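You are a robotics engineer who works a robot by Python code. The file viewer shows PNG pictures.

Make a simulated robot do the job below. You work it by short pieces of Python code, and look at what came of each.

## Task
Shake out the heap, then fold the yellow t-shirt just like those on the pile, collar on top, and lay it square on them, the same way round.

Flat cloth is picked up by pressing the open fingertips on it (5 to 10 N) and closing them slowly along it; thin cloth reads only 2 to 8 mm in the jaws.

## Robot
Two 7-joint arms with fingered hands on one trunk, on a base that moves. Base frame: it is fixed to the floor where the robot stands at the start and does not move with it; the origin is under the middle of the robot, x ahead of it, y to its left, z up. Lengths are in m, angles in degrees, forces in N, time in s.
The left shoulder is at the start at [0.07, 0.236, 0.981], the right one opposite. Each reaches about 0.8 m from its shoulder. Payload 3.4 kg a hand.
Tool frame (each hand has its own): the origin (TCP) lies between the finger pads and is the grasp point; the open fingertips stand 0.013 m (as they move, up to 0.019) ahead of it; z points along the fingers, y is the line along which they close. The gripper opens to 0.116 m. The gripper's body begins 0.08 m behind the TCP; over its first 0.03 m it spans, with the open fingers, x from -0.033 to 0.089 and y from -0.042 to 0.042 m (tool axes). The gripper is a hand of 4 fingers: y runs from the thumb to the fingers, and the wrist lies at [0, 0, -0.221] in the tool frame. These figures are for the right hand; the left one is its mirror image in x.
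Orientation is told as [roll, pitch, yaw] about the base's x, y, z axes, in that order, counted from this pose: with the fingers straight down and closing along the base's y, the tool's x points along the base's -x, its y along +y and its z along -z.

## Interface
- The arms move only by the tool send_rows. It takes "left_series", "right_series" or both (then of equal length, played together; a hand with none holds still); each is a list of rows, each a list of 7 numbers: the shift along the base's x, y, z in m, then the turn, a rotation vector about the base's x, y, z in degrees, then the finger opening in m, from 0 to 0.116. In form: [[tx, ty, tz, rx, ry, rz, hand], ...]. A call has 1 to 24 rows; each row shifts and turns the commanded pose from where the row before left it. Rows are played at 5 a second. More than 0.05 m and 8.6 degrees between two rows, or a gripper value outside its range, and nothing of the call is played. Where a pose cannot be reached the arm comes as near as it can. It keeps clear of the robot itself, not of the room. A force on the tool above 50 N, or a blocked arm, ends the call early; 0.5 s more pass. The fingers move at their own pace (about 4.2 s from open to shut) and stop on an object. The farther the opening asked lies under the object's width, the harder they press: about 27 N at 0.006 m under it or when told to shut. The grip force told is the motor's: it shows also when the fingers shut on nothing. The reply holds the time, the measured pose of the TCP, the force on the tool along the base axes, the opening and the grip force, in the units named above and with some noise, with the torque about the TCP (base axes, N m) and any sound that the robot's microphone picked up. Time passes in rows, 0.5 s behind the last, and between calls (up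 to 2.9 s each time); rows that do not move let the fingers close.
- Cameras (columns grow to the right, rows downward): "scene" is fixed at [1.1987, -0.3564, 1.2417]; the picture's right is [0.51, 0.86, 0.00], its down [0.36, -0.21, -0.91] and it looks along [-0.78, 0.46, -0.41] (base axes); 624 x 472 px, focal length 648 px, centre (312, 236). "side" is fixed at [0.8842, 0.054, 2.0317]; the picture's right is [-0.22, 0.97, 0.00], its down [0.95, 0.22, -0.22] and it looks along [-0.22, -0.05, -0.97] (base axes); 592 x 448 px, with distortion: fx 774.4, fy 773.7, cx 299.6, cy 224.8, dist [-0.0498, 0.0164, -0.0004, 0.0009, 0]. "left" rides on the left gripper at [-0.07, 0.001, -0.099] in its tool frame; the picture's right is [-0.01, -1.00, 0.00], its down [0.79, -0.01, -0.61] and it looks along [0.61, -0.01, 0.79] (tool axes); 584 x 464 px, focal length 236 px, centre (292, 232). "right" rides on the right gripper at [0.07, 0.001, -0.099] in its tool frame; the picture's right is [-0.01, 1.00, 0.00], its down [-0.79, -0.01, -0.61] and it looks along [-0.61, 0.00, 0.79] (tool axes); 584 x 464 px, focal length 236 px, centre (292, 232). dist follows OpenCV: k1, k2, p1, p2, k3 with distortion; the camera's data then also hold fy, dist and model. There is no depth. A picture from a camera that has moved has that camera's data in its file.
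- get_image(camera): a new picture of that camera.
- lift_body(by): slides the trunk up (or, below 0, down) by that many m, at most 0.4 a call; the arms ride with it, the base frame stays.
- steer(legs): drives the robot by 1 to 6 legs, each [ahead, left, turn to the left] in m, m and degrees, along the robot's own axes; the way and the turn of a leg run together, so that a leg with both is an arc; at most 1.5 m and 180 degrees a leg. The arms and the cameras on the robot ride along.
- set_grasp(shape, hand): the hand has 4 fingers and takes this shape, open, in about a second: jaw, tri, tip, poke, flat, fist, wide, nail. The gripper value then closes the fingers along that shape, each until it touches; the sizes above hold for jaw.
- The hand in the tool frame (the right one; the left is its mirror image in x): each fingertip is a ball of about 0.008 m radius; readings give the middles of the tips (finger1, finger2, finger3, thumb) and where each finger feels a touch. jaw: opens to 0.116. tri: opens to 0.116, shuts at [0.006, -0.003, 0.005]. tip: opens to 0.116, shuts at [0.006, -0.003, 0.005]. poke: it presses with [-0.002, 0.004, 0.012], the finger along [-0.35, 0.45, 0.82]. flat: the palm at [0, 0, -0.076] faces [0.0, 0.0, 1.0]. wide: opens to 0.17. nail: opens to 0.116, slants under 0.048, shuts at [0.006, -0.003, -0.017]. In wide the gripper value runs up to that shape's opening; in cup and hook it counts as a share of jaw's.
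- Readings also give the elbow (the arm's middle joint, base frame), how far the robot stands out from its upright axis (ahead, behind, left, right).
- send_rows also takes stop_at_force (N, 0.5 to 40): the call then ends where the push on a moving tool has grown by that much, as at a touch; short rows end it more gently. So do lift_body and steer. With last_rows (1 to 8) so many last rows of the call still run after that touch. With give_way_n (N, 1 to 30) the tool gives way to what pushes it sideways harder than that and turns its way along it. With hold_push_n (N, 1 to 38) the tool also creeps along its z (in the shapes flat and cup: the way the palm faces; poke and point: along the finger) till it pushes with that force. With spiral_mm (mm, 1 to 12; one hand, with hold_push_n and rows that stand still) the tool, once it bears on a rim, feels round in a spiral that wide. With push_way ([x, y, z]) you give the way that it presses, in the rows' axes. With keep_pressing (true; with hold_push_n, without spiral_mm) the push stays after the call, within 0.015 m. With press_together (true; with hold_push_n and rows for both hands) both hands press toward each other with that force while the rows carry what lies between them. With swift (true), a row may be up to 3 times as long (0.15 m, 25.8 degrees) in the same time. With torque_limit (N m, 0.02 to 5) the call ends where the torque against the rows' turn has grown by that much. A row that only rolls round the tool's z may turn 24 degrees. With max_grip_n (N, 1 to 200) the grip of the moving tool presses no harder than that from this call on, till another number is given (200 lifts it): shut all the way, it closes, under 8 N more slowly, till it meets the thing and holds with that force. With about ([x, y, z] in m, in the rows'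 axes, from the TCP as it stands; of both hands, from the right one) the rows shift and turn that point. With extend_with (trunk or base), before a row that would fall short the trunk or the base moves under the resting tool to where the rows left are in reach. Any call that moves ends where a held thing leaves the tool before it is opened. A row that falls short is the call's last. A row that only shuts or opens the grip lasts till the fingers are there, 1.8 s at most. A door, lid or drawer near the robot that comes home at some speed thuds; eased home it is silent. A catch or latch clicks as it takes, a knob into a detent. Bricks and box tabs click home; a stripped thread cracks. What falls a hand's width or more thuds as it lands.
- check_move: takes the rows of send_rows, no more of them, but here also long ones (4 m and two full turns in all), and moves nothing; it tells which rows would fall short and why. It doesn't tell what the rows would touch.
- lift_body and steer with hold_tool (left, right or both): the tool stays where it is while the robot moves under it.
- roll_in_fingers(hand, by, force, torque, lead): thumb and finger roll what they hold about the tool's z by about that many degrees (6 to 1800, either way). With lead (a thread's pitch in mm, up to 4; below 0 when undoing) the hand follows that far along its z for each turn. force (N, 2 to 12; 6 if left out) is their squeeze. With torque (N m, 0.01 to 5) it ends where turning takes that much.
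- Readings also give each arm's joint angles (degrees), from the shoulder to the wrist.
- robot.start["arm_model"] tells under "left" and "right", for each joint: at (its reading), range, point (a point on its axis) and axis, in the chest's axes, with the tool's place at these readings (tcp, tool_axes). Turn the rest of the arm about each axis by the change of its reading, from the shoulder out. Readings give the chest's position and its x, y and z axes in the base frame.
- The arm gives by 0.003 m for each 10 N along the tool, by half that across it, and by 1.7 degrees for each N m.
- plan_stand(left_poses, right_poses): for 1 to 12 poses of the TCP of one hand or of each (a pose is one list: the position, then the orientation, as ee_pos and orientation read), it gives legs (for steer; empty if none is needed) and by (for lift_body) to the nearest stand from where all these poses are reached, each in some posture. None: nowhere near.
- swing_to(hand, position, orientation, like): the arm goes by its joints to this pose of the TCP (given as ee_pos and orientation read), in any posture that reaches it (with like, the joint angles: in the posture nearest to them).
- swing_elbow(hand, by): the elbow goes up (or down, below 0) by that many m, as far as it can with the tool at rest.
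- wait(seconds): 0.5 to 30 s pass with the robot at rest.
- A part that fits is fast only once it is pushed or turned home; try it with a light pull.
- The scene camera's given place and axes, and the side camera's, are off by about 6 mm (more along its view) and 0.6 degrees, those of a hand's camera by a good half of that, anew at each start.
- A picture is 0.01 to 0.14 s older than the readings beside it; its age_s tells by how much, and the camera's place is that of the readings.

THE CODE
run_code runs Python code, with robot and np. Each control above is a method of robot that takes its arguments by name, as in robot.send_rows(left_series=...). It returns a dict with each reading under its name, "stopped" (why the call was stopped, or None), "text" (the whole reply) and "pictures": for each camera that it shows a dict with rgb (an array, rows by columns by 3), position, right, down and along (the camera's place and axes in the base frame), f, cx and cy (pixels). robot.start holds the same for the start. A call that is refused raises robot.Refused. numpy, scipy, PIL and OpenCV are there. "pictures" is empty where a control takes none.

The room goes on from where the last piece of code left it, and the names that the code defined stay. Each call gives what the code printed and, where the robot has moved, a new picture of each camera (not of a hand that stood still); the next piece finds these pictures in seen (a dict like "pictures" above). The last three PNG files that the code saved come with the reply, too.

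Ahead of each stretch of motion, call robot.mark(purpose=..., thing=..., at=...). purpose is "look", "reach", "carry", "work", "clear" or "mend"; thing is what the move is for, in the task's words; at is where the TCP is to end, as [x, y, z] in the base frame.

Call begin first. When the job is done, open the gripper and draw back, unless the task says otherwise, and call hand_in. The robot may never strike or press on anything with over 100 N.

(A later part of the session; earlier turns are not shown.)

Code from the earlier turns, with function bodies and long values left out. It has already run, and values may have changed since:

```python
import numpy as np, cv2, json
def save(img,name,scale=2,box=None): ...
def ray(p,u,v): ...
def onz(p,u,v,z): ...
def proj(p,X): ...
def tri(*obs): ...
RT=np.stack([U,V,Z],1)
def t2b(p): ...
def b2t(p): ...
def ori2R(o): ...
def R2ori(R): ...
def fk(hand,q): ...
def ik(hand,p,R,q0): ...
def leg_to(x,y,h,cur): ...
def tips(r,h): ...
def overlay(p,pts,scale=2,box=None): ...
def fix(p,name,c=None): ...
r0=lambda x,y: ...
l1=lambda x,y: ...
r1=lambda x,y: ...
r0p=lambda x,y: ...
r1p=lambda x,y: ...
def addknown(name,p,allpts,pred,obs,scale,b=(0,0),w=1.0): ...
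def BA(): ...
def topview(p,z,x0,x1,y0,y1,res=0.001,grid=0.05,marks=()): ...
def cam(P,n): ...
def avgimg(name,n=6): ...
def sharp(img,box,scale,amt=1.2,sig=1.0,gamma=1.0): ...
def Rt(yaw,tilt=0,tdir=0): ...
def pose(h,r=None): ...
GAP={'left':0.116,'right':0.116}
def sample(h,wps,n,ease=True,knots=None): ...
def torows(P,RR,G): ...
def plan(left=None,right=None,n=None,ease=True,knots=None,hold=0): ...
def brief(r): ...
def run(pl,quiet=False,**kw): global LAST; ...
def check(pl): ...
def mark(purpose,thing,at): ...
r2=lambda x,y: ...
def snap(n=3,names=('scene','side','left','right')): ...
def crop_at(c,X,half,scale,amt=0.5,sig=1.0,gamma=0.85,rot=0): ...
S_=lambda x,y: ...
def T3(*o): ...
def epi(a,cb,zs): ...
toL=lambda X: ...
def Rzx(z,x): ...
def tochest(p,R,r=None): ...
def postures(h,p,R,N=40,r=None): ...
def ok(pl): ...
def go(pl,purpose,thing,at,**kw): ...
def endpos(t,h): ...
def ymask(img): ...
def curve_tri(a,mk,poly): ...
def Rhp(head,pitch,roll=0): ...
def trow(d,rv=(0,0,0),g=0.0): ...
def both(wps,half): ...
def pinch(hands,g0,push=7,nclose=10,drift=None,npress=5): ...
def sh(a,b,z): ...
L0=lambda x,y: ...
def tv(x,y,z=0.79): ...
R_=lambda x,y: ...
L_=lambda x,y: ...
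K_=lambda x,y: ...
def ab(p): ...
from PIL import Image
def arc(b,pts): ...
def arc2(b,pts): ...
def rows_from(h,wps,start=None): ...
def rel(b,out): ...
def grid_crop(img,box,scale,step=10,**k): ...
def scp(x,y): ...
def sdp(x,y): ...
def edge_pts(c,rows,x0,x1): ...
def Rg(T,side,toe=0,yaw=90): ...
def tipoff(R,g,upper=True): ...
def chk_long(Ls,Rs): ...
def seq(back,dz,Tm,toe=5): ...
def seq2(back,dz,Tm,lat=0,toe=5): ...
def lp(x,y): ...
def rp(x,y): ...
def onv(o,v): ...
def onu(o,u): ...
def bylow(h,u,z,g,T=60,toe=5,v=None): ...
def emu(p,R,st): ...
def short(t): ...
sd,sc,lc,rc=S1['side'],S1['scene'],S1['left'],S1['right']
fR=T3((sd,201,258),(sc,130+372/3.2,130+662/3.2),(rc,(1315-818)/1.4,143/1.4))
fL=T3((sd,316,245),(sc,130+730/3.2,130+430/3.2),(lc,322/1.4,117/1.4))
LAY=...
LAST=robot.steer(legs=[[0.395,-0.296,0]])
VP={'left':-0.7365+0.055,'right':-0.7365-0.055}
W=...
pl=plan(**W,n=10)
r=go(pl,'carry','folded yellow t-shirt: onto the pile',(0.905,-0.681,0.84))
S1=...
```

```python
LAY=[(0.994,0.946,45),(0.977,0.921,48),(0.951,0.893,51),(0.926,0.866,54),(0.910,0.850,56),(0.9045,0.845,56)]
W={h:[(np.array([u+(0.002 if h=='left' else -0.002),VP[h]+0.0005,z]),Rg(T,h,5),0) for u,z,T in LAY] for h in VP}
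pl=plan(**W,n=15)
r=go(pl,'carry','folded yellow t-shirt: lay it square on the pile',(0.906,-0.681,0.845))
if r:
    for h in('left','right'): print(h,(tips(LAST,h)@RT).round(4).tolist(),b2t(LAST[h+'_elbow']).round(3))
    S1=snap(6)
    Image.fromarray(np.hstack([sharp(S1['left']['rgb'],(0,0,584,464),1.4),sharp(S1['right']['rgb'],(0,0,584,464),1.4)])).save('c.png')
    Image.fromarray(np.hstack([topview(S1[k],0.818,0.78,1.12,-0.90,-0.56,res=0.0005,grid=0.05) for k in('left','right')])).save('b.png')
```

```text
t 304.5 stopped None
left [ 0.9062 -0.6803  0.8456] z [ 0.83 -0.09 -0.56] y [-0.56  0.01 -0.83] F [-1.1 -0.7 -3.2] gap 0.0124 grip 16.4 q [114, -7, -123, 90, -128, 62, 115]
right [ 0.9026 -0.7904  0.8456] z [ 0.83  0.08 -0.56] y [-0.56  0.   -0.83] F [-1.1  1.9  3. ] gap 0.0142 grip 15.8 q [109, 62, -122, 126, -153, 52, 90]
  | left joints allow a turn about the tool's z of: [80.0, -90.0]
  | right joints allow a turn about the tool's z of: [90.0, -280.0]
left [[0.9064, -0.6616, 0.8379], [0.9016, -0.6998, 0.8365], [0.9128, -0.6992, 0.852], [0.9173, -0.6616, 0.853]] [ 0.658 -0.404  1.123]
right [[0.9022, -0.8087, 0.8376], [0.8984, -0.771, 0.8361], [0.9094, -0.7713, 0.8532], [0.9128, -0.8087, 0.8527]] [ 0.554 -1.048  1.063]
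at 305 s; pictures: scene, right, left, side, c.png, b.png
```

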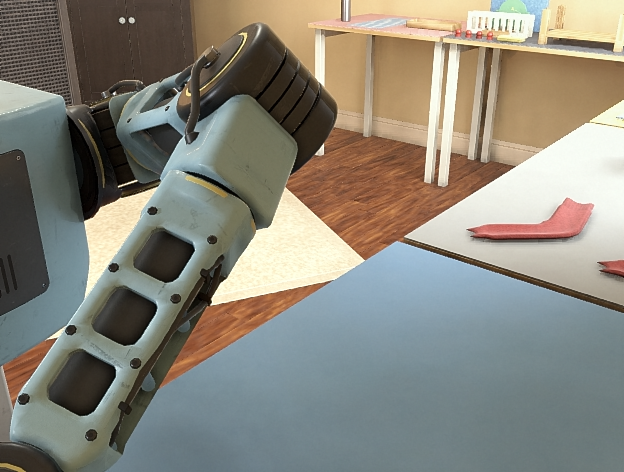

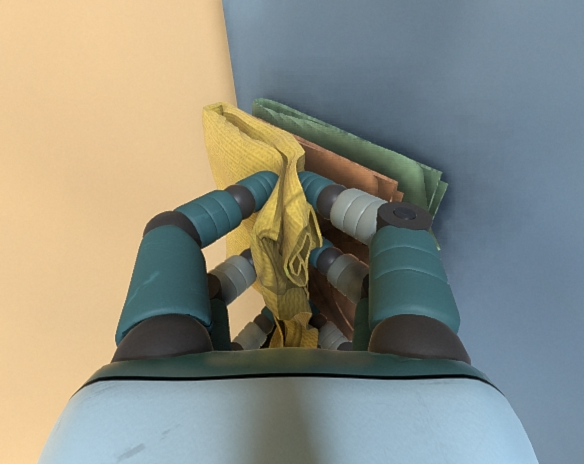

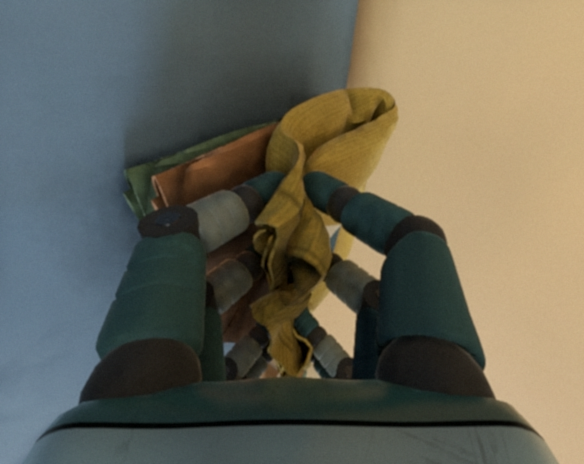

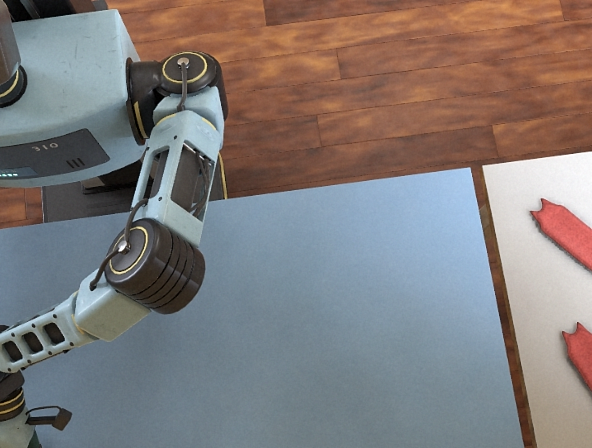

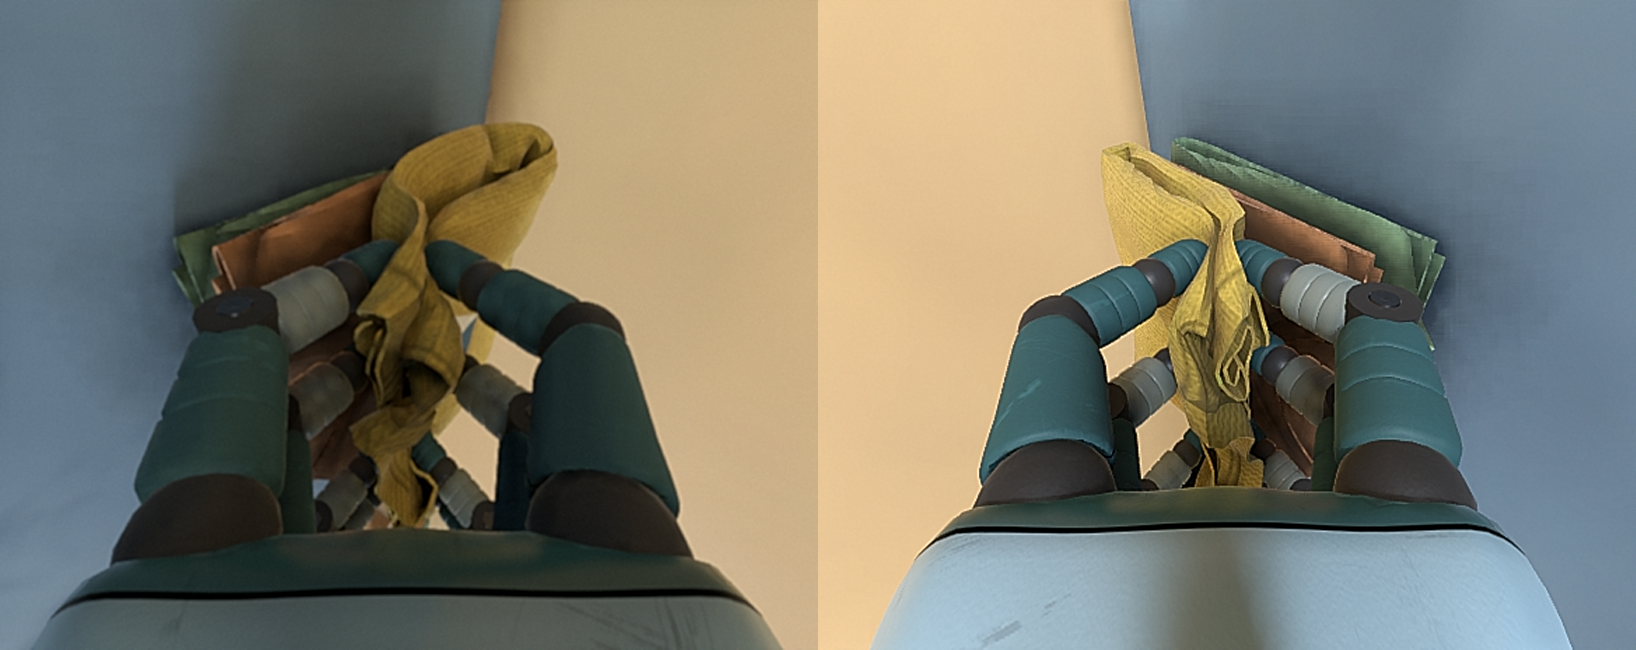

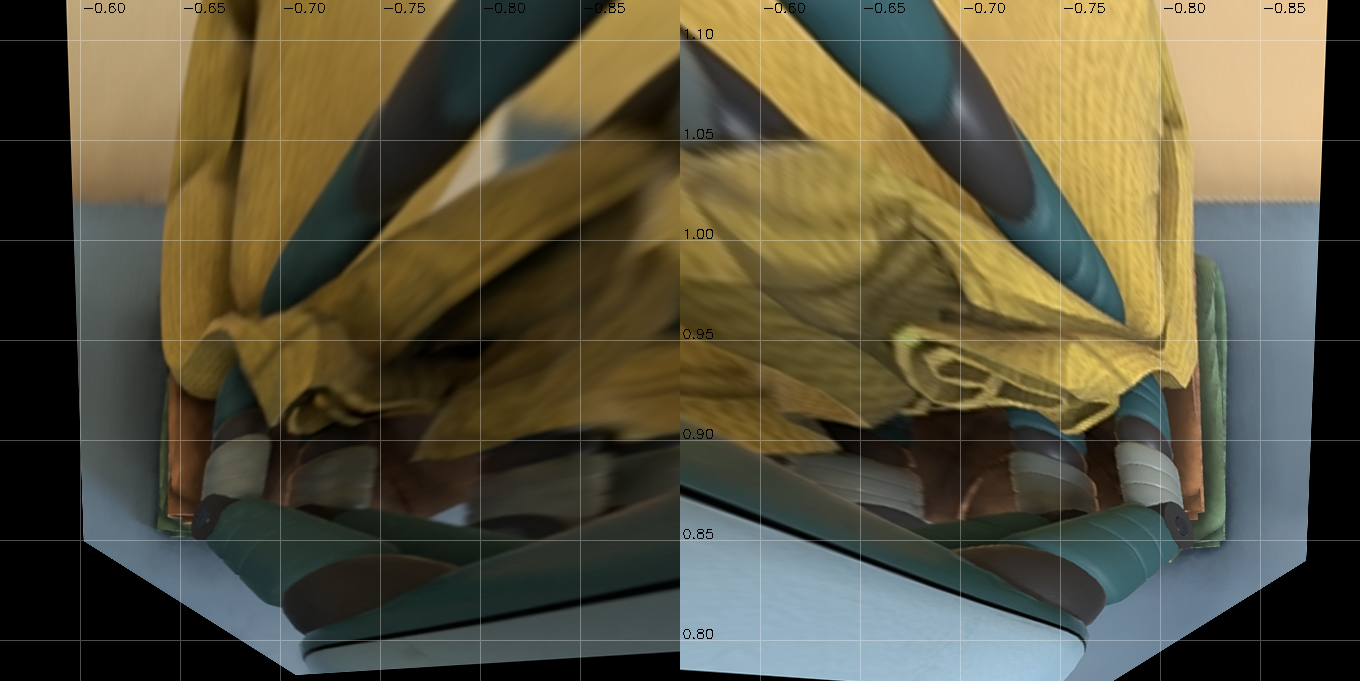

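```python
W={}
for h in VP:
    lo=(tips(LAST,h)@RT)[:2].mean(0); out=1 if h=='left' else -1
    GAP[h]=0.008
    P=[(0,0.000,0.016,56),(0,0.001,0.022,55.5),(-0.001,0.001,0.028,55),(-0.003,0.001,0.034,54),(-0.008,0.001,0.040,53),(-0.016,0.001,0.045,52),(-0.026,0.000,0.050,51),(-0.037,-0.001,0.055,50),(-0.049,-0.002,0.060,49),(-0.062,-0.002,0.065,48),(-0.076,-0.001,0.070,47),(-0.092,0.003,0.075,45.5),(-0.108,0.014,0.080,44)]
    w=[bylow(h,lo[0]+du,lo[2]+dz,g_,T=T,v=lo[1]-0.0015*min(1,i/2)) for i,(du,dz,g_,T) in enumerate(P)]
    p=w[-1][0]
    for f_,T,g_ in((0.22,42.5,0.085),(0.48,41,0.090),(0.73,39.5,0.095),(0.92,38.5,0.10),(1.0,38,0.104)):
        w.append((p+f_*(np.array([0.825,VP[h]+out*0.015,0.985])-p),Rg(T,h,5),g_))
    W[h]=w
full={h+'_series':rows_from(h,W[h]) for h in W}
print(np.round(b2t(np.array(full['left_series'])[:,:3]),4).tolist())
r=go(full,'clear','folded yellow t-shirt on the pile: let go and draw back',W['left'][-1][0])
if r:
    S1=snap(8)
    Image.fromarray(np.hstack([sharp(S1['left']['rgb'],(0,0,584,464),1.4),sharp(S1['right']['rgb'],(0,0,584,464),1.4)])).save('c.png')
    Image.fromarray(np.hstack([topview(S1[k],0.835,0.78,1.12,-0.90,-0.56,res=0.0005,grid=0.05) for k in('left','right')])).save('b.png')
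```

```text
[[0.0026, 0.0001, 0.0076], [0.0018, -0.0008, 0.0034], [0.0009, -0.0007, 0.0024], [0.0001, -0.0, 0.0023], [-0.0028, 0.0, 0.0022], [-0.006, 0.0, 0.0017], [-0.008, 0.0, 0.0007], [-0.0089, -0.0, 0.0006], [-0.0098, 0.0, 0.0006], [-0.0108, 0.0, 0.0015], [-0.0117, -0.0, 0.0024], [-0.0133, 0.0, 0.0051], [-0.0133, -0.0, 0.012], [-0.0005, 0.0034, 0.0213], [-0.0005, 0.004, 0.0252], [-0.0005, 0.0038, 0.0242], [-0.0004, 0.0029, 0.0184], [-0.0002, 0.0012, 0.0078]]
t 308.8 stopped None
left [ 0.8246 -0.6666  0.985 ] z [ 0.61 -0.09 -0.78] y [-0.79 -0.   -0.62] F [-0.7  0.4 -3.8] gap 0.106 grip 0.0 q [128, 5, -102, 96, -92, 73, 91]
right [ 0.8248 -0.8065  0.9847] z [ 0.61  0.09 -0.79] y [-0.79  0.   -0.61] F [-0.8  1.   1.2] gap 0.1058 grip 0.0 q [134, 69, -111, 127, -95, 73, 58]
  | left joints allow a turn about the tool's z of: [260.0, -80.0]
  | right joints allow a turn about the tool's z of: [110.0, -230.0]
at 309 s; pictures: scene, right, left, side, c.png, b.png
```

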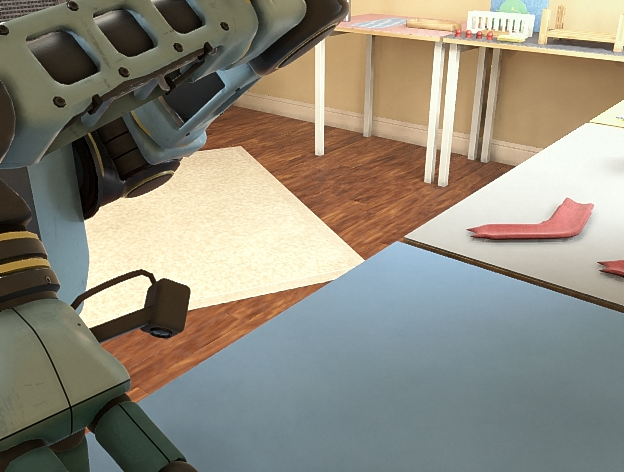

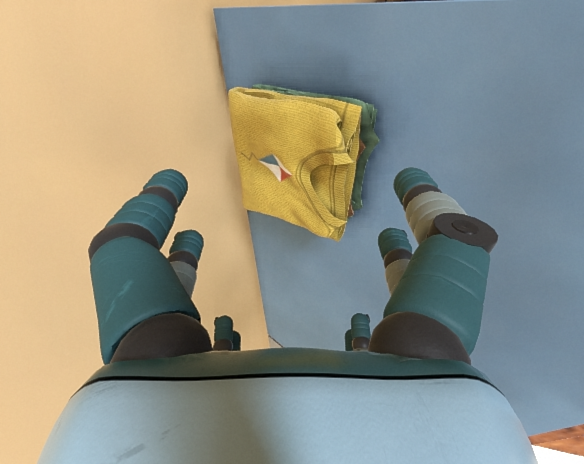

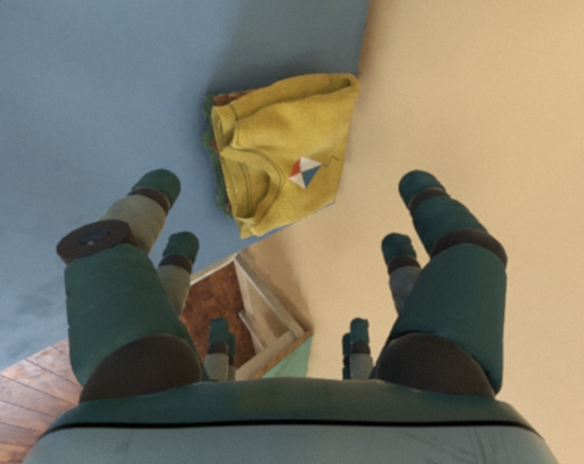

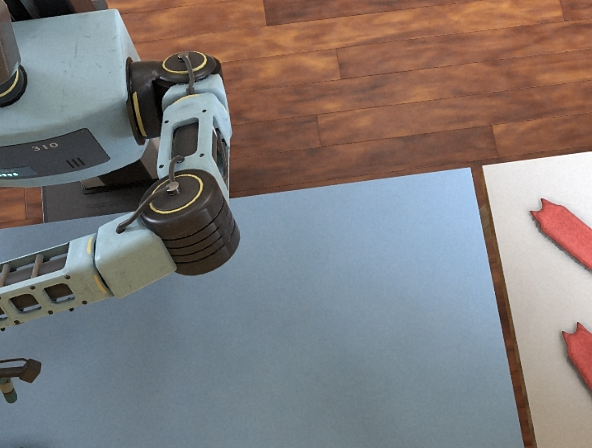

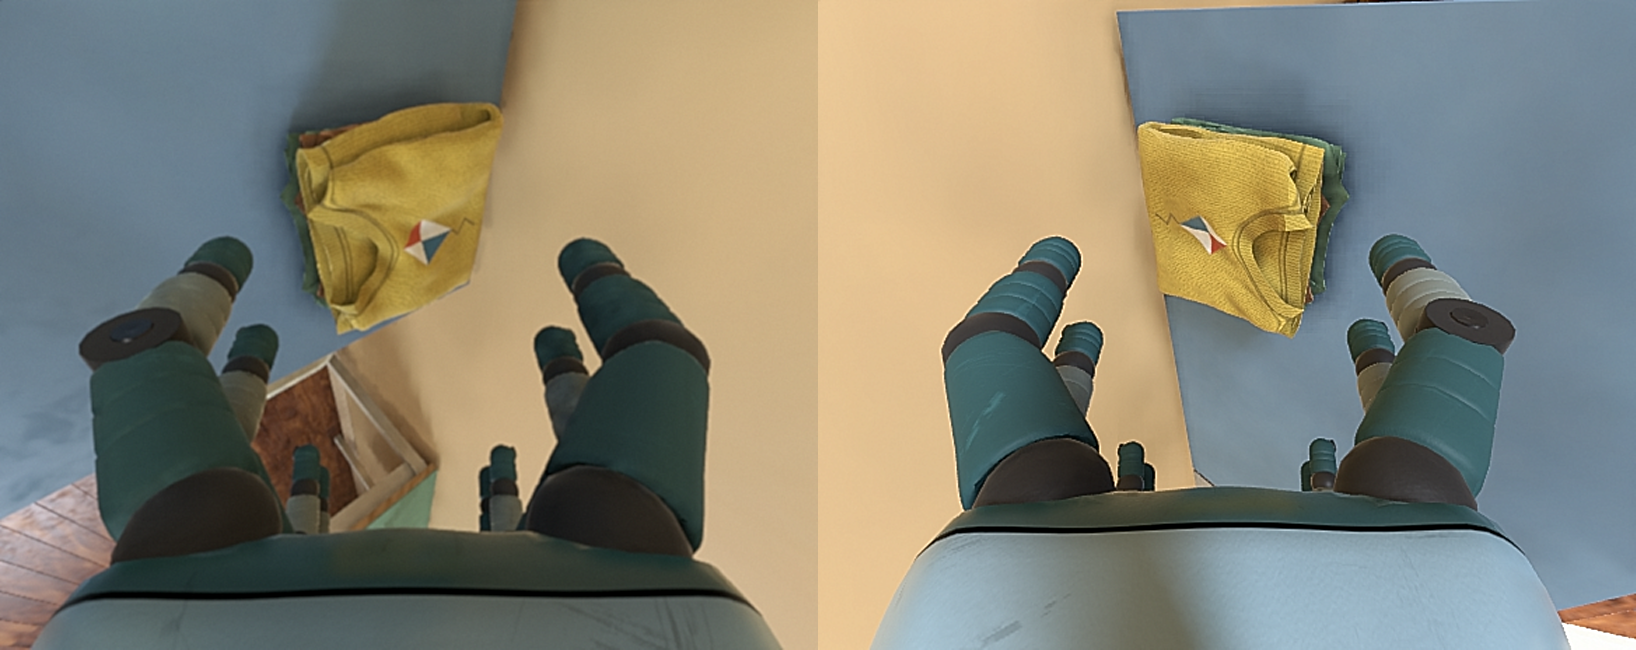

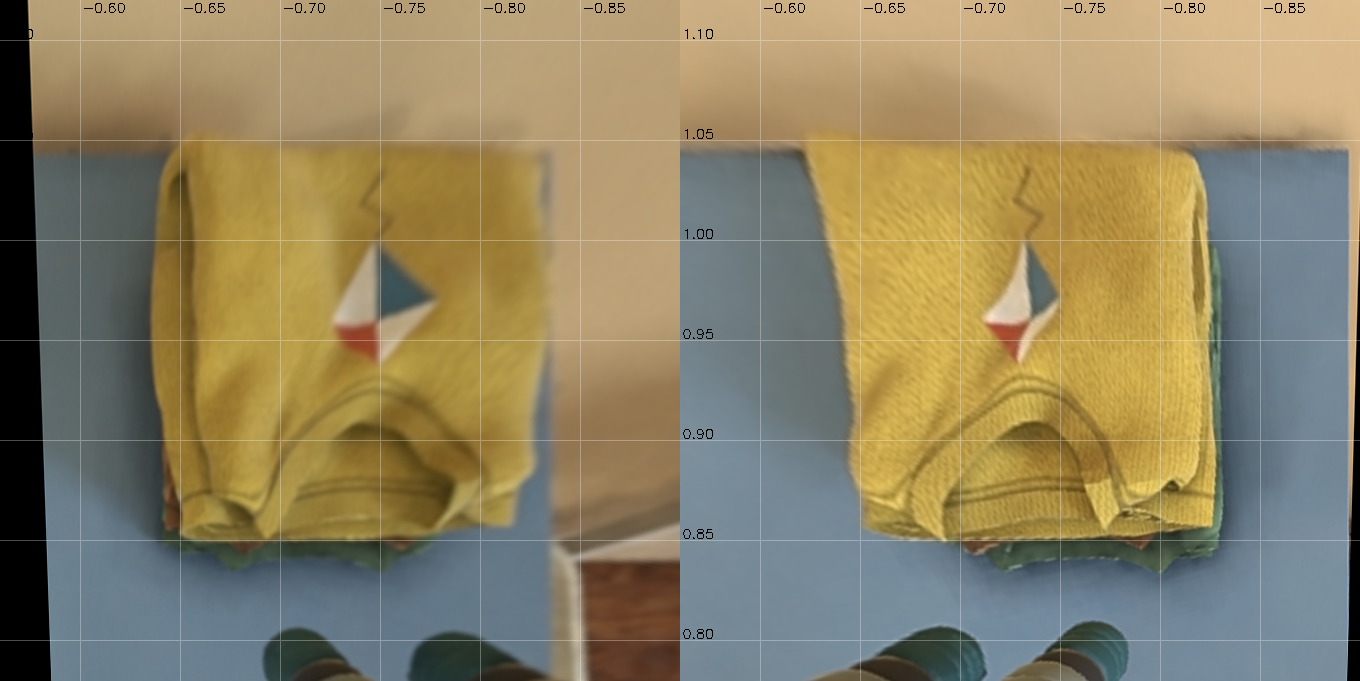

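```python
S1=snap(14,names=('left','right'))
l_,r_=S1['left'],S1['right']
Image.fromarray(grid_crop(l_['rgb'],(190,60,375,250),6,amt=1.8,gamma=0.8)).save('a.png')
Image.fromarray(grid_crop(r_['rgb'],(210,65,395,255),6,amt=1.0,gamma=0.9)).save('b.png')
```

```text
at 309 s; pictures: a.png, b.png
```

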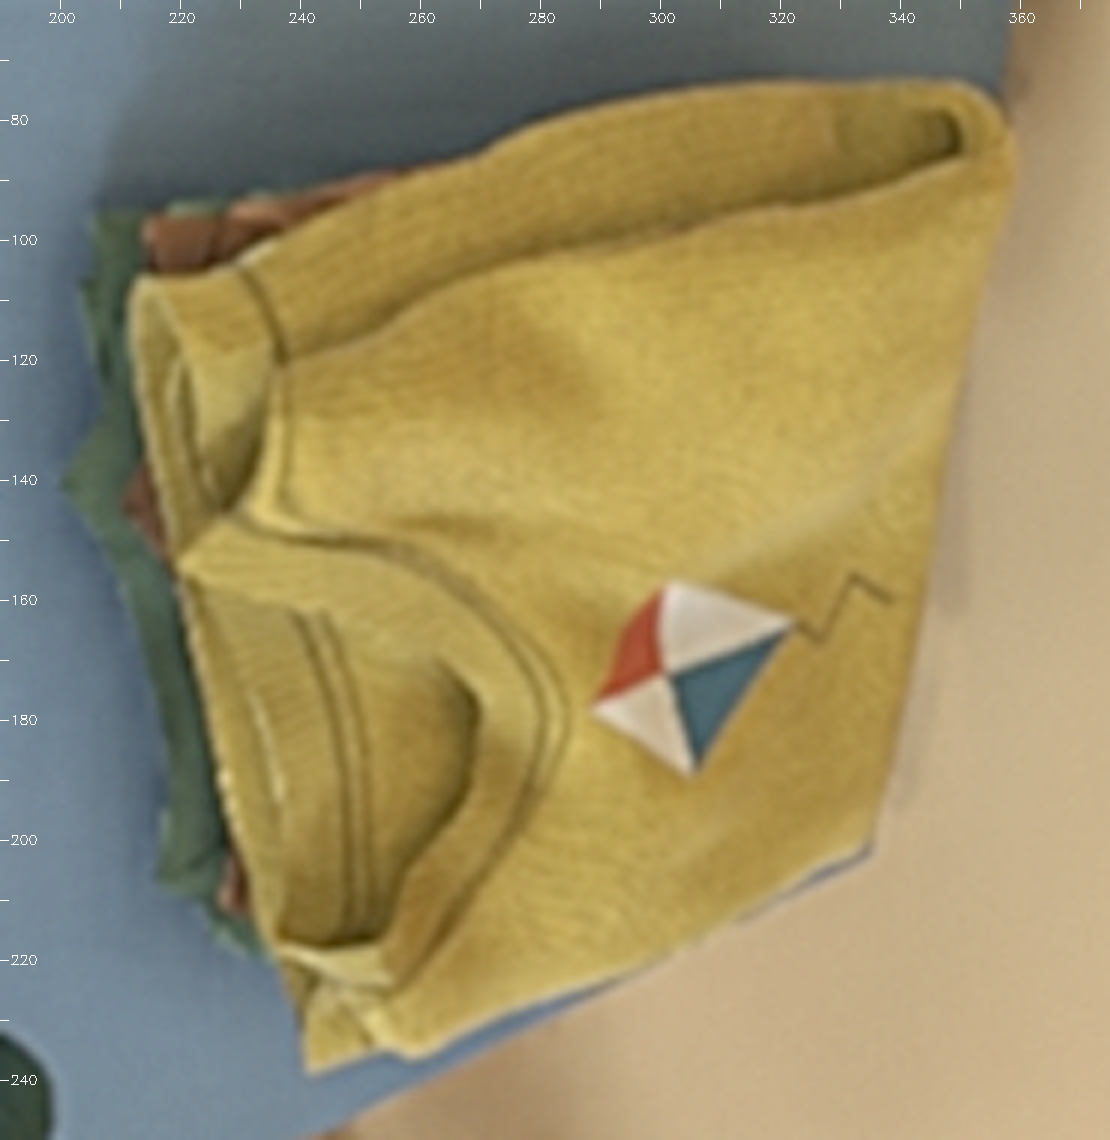

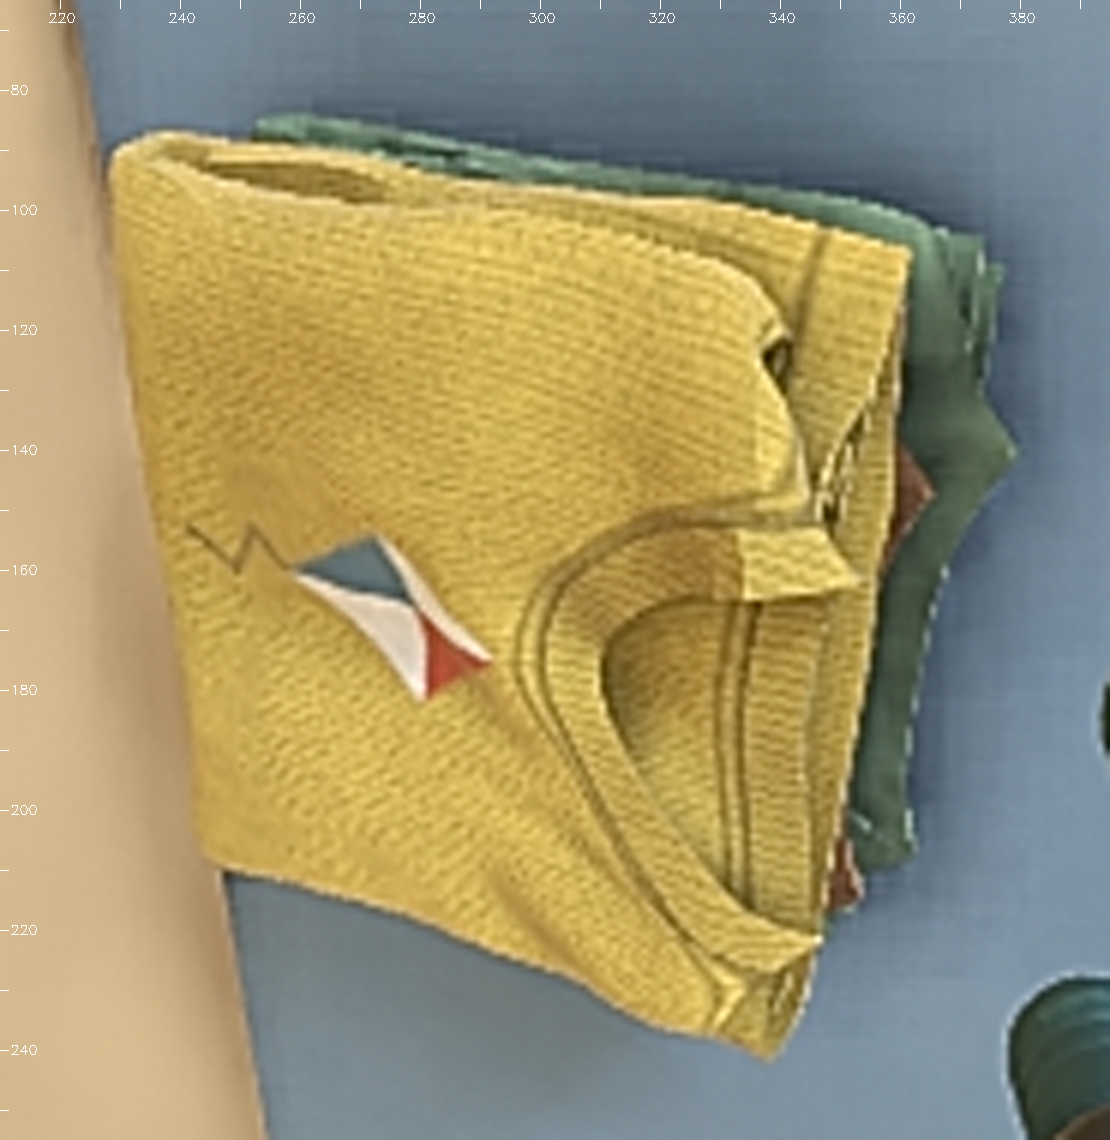

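```python
def lp(x,y): return (l_,190+x/6,60+y/6)
def rp(x,y): return (r_,210+x/6,65+y/6)
for k,a,b in [('hem L',(137,278),(772,1060)),('hem R',(308,1075),(908,248)),('collar L',(180,565),(822,940)),('collar R',(276,945),(862,582)),('kite top',(590,708),(492,663)),('kite bot',(795,622),(293,573)),('kite c',(666,676),(415,607)),('kite L',(668,580),(425,702)),('kite R',(697,775),(378,535)),('tail',(893,603),(187,525)),('fold L',(1012,130),(205,855)),('fold R',(872,845),(112,158)),('shoulder L',(275,365),(715,1035)),('shoulder neck L',(270,515),(735,985)),('shoulder R',(395,1045),(770,305)),('neck front',(480,715),(603,668)),('orange tip L',(120,500),(862,900)),('orange tip R',(220,905),(937,492)),('green tip L',(60,487),(915,858)),('green tip R',(155,880),(1018,455))]:
    print(k,*T3(lp(*a),rp(*b)))
```

```text
hem L [ 0.8553 -0.6504  0.8329] [0.0014 0.0014]
hem R [ 0.8606 -0.8238  0.8271] [0.0002 0.0002]
collar L [ 0.8499 -0.6926  0.8358] [0.0006 0.0006]
collar R [ 0.8539 -0.7739  0.8384] [0. 0.]
kite top [ 0.9267 -0.7389  0.8497] [0.0004 0.0004]
kite bot [ 0.9888 -0.7395  0.8456] [0.0001 0.0001]
kite c [ 0.9519 -0.7419  0.8445] [0.0005 0.0005]
kite L [ 0.9502 -0.7191  0.8451] [0.0001 0.0001]
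kite R [ 0.9525 -0.762   0.8552] [0.0001 0.0001]
tail [ 1.0208 -0.7433  0.8474] [0.0003 0.0003]
fold L [ 1.0283 -0.6454  0.8527] [0.0009 0.0009]
fold R [ 1.0298 -0.8189  0.8454] [0.0003 0.0003]
shoulder L [ 0.8672 -0.6618  0.8454] [0.0007 0.0007]
shoulder neck L [ 0.8618 -0.6826  0.849 ] [0.0001 0.0001]
shoulder R [ 0.8778 -0.8152  0.8389] [0.0001 0.0001]
neck front [ 0.9068 -0.7391  0.8379] [0.0001 0.0001]
orange tip L [ 0.8506 -0.6891  0.8135] [0.0001 0.0001]
orange tip R [ 0.854  -0.7807  0.8106] [0. 0.]
green tip L [ 0.8467 -0.6917  0.7953] [0. 0.]
green tip R [ 0.8474 -0.7828  0.7906] [0.0001 0.0001]
at 309 s; pictures: none, as the robot has not moved
```

```python
zs=np.arange(0.815,0.875,0.001); sc_=[]
def feat(im):
    g_=im.astype(np.float32)@np.array([0.4,0.4,0.2],np.float32); g_=np.log(g_+5); g_=cv2.GaussianBlur(g_,(0,0),1.3); return g_-cv2.GaussianBlur(g_,(0,0),8)
for z in zs:
    A,B=[feat(topview(c,z,0.84,1.06,-0.84,-0.63,res=0.001,grid=0)) for c in(l_,r_)]
    bl=lambda x:cv2.GaussianBlur(x,(0,0),8)
    sc_.append(bl(A*B)/np.sqrt(bl(A*A)*bl(B*B)+1e-9))
sc_=np.array(sc_); H=zs[sc_.argmax(0)]; Q=sc_.max(0)
np.set_printoptions(linewidth=200)
for i in range(25,210,15): print('u %.3f'%(1.06-i*0.001),' '.join(('%3d'%round((H[i,j]-0.815)*1000) if Q[i,j]>0.75 else '  .') for j in range(22,195,13)))
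```

```text
u 1.035   .   .   .   .   .   .   .   .  31  30  35   .   .   .
u 1.020   .   .   .   .   .   .  31  32  32  36   .   .   .   .
u 1.005   .   .   .   .   .   .   .  30  31   .   .   .   .   .
u 0.990  38   .   .   .   .  30  30  31  31   .   .   .   .   .
u 0.975   .   .   .   .   .  29  30  31  32   .   .  42   .   .
u 0.960   .   .   .   .   .  29  30  30   .   .  40  41   .   .
u 0.945  32  32  33   .  30  30  31   .   .   .  41  41   .   .
u 0.930   .  31  32  31  30  30  33  34   .   .   .   .   .   .
u 0.915   .  30  32  30  29  28  26  26  29  31  32   .   .  20
u 0.900   .   .   .  31  30  27  26  26  28   .  33   .   .  19
u 0.885   .   .   .   .   .   .  16  27   .   .   .   .   .   .
u 0.870   .   .   .   .   .  16  17  18   .   .   .   .   .   .
u 0.855   .   .   .   .   .   5  14  15  13   7   7   .   .   .
at 309 s; pictures: none, as the robot has not moved
```

Request:
hand_in()

```text
Handed in.
```

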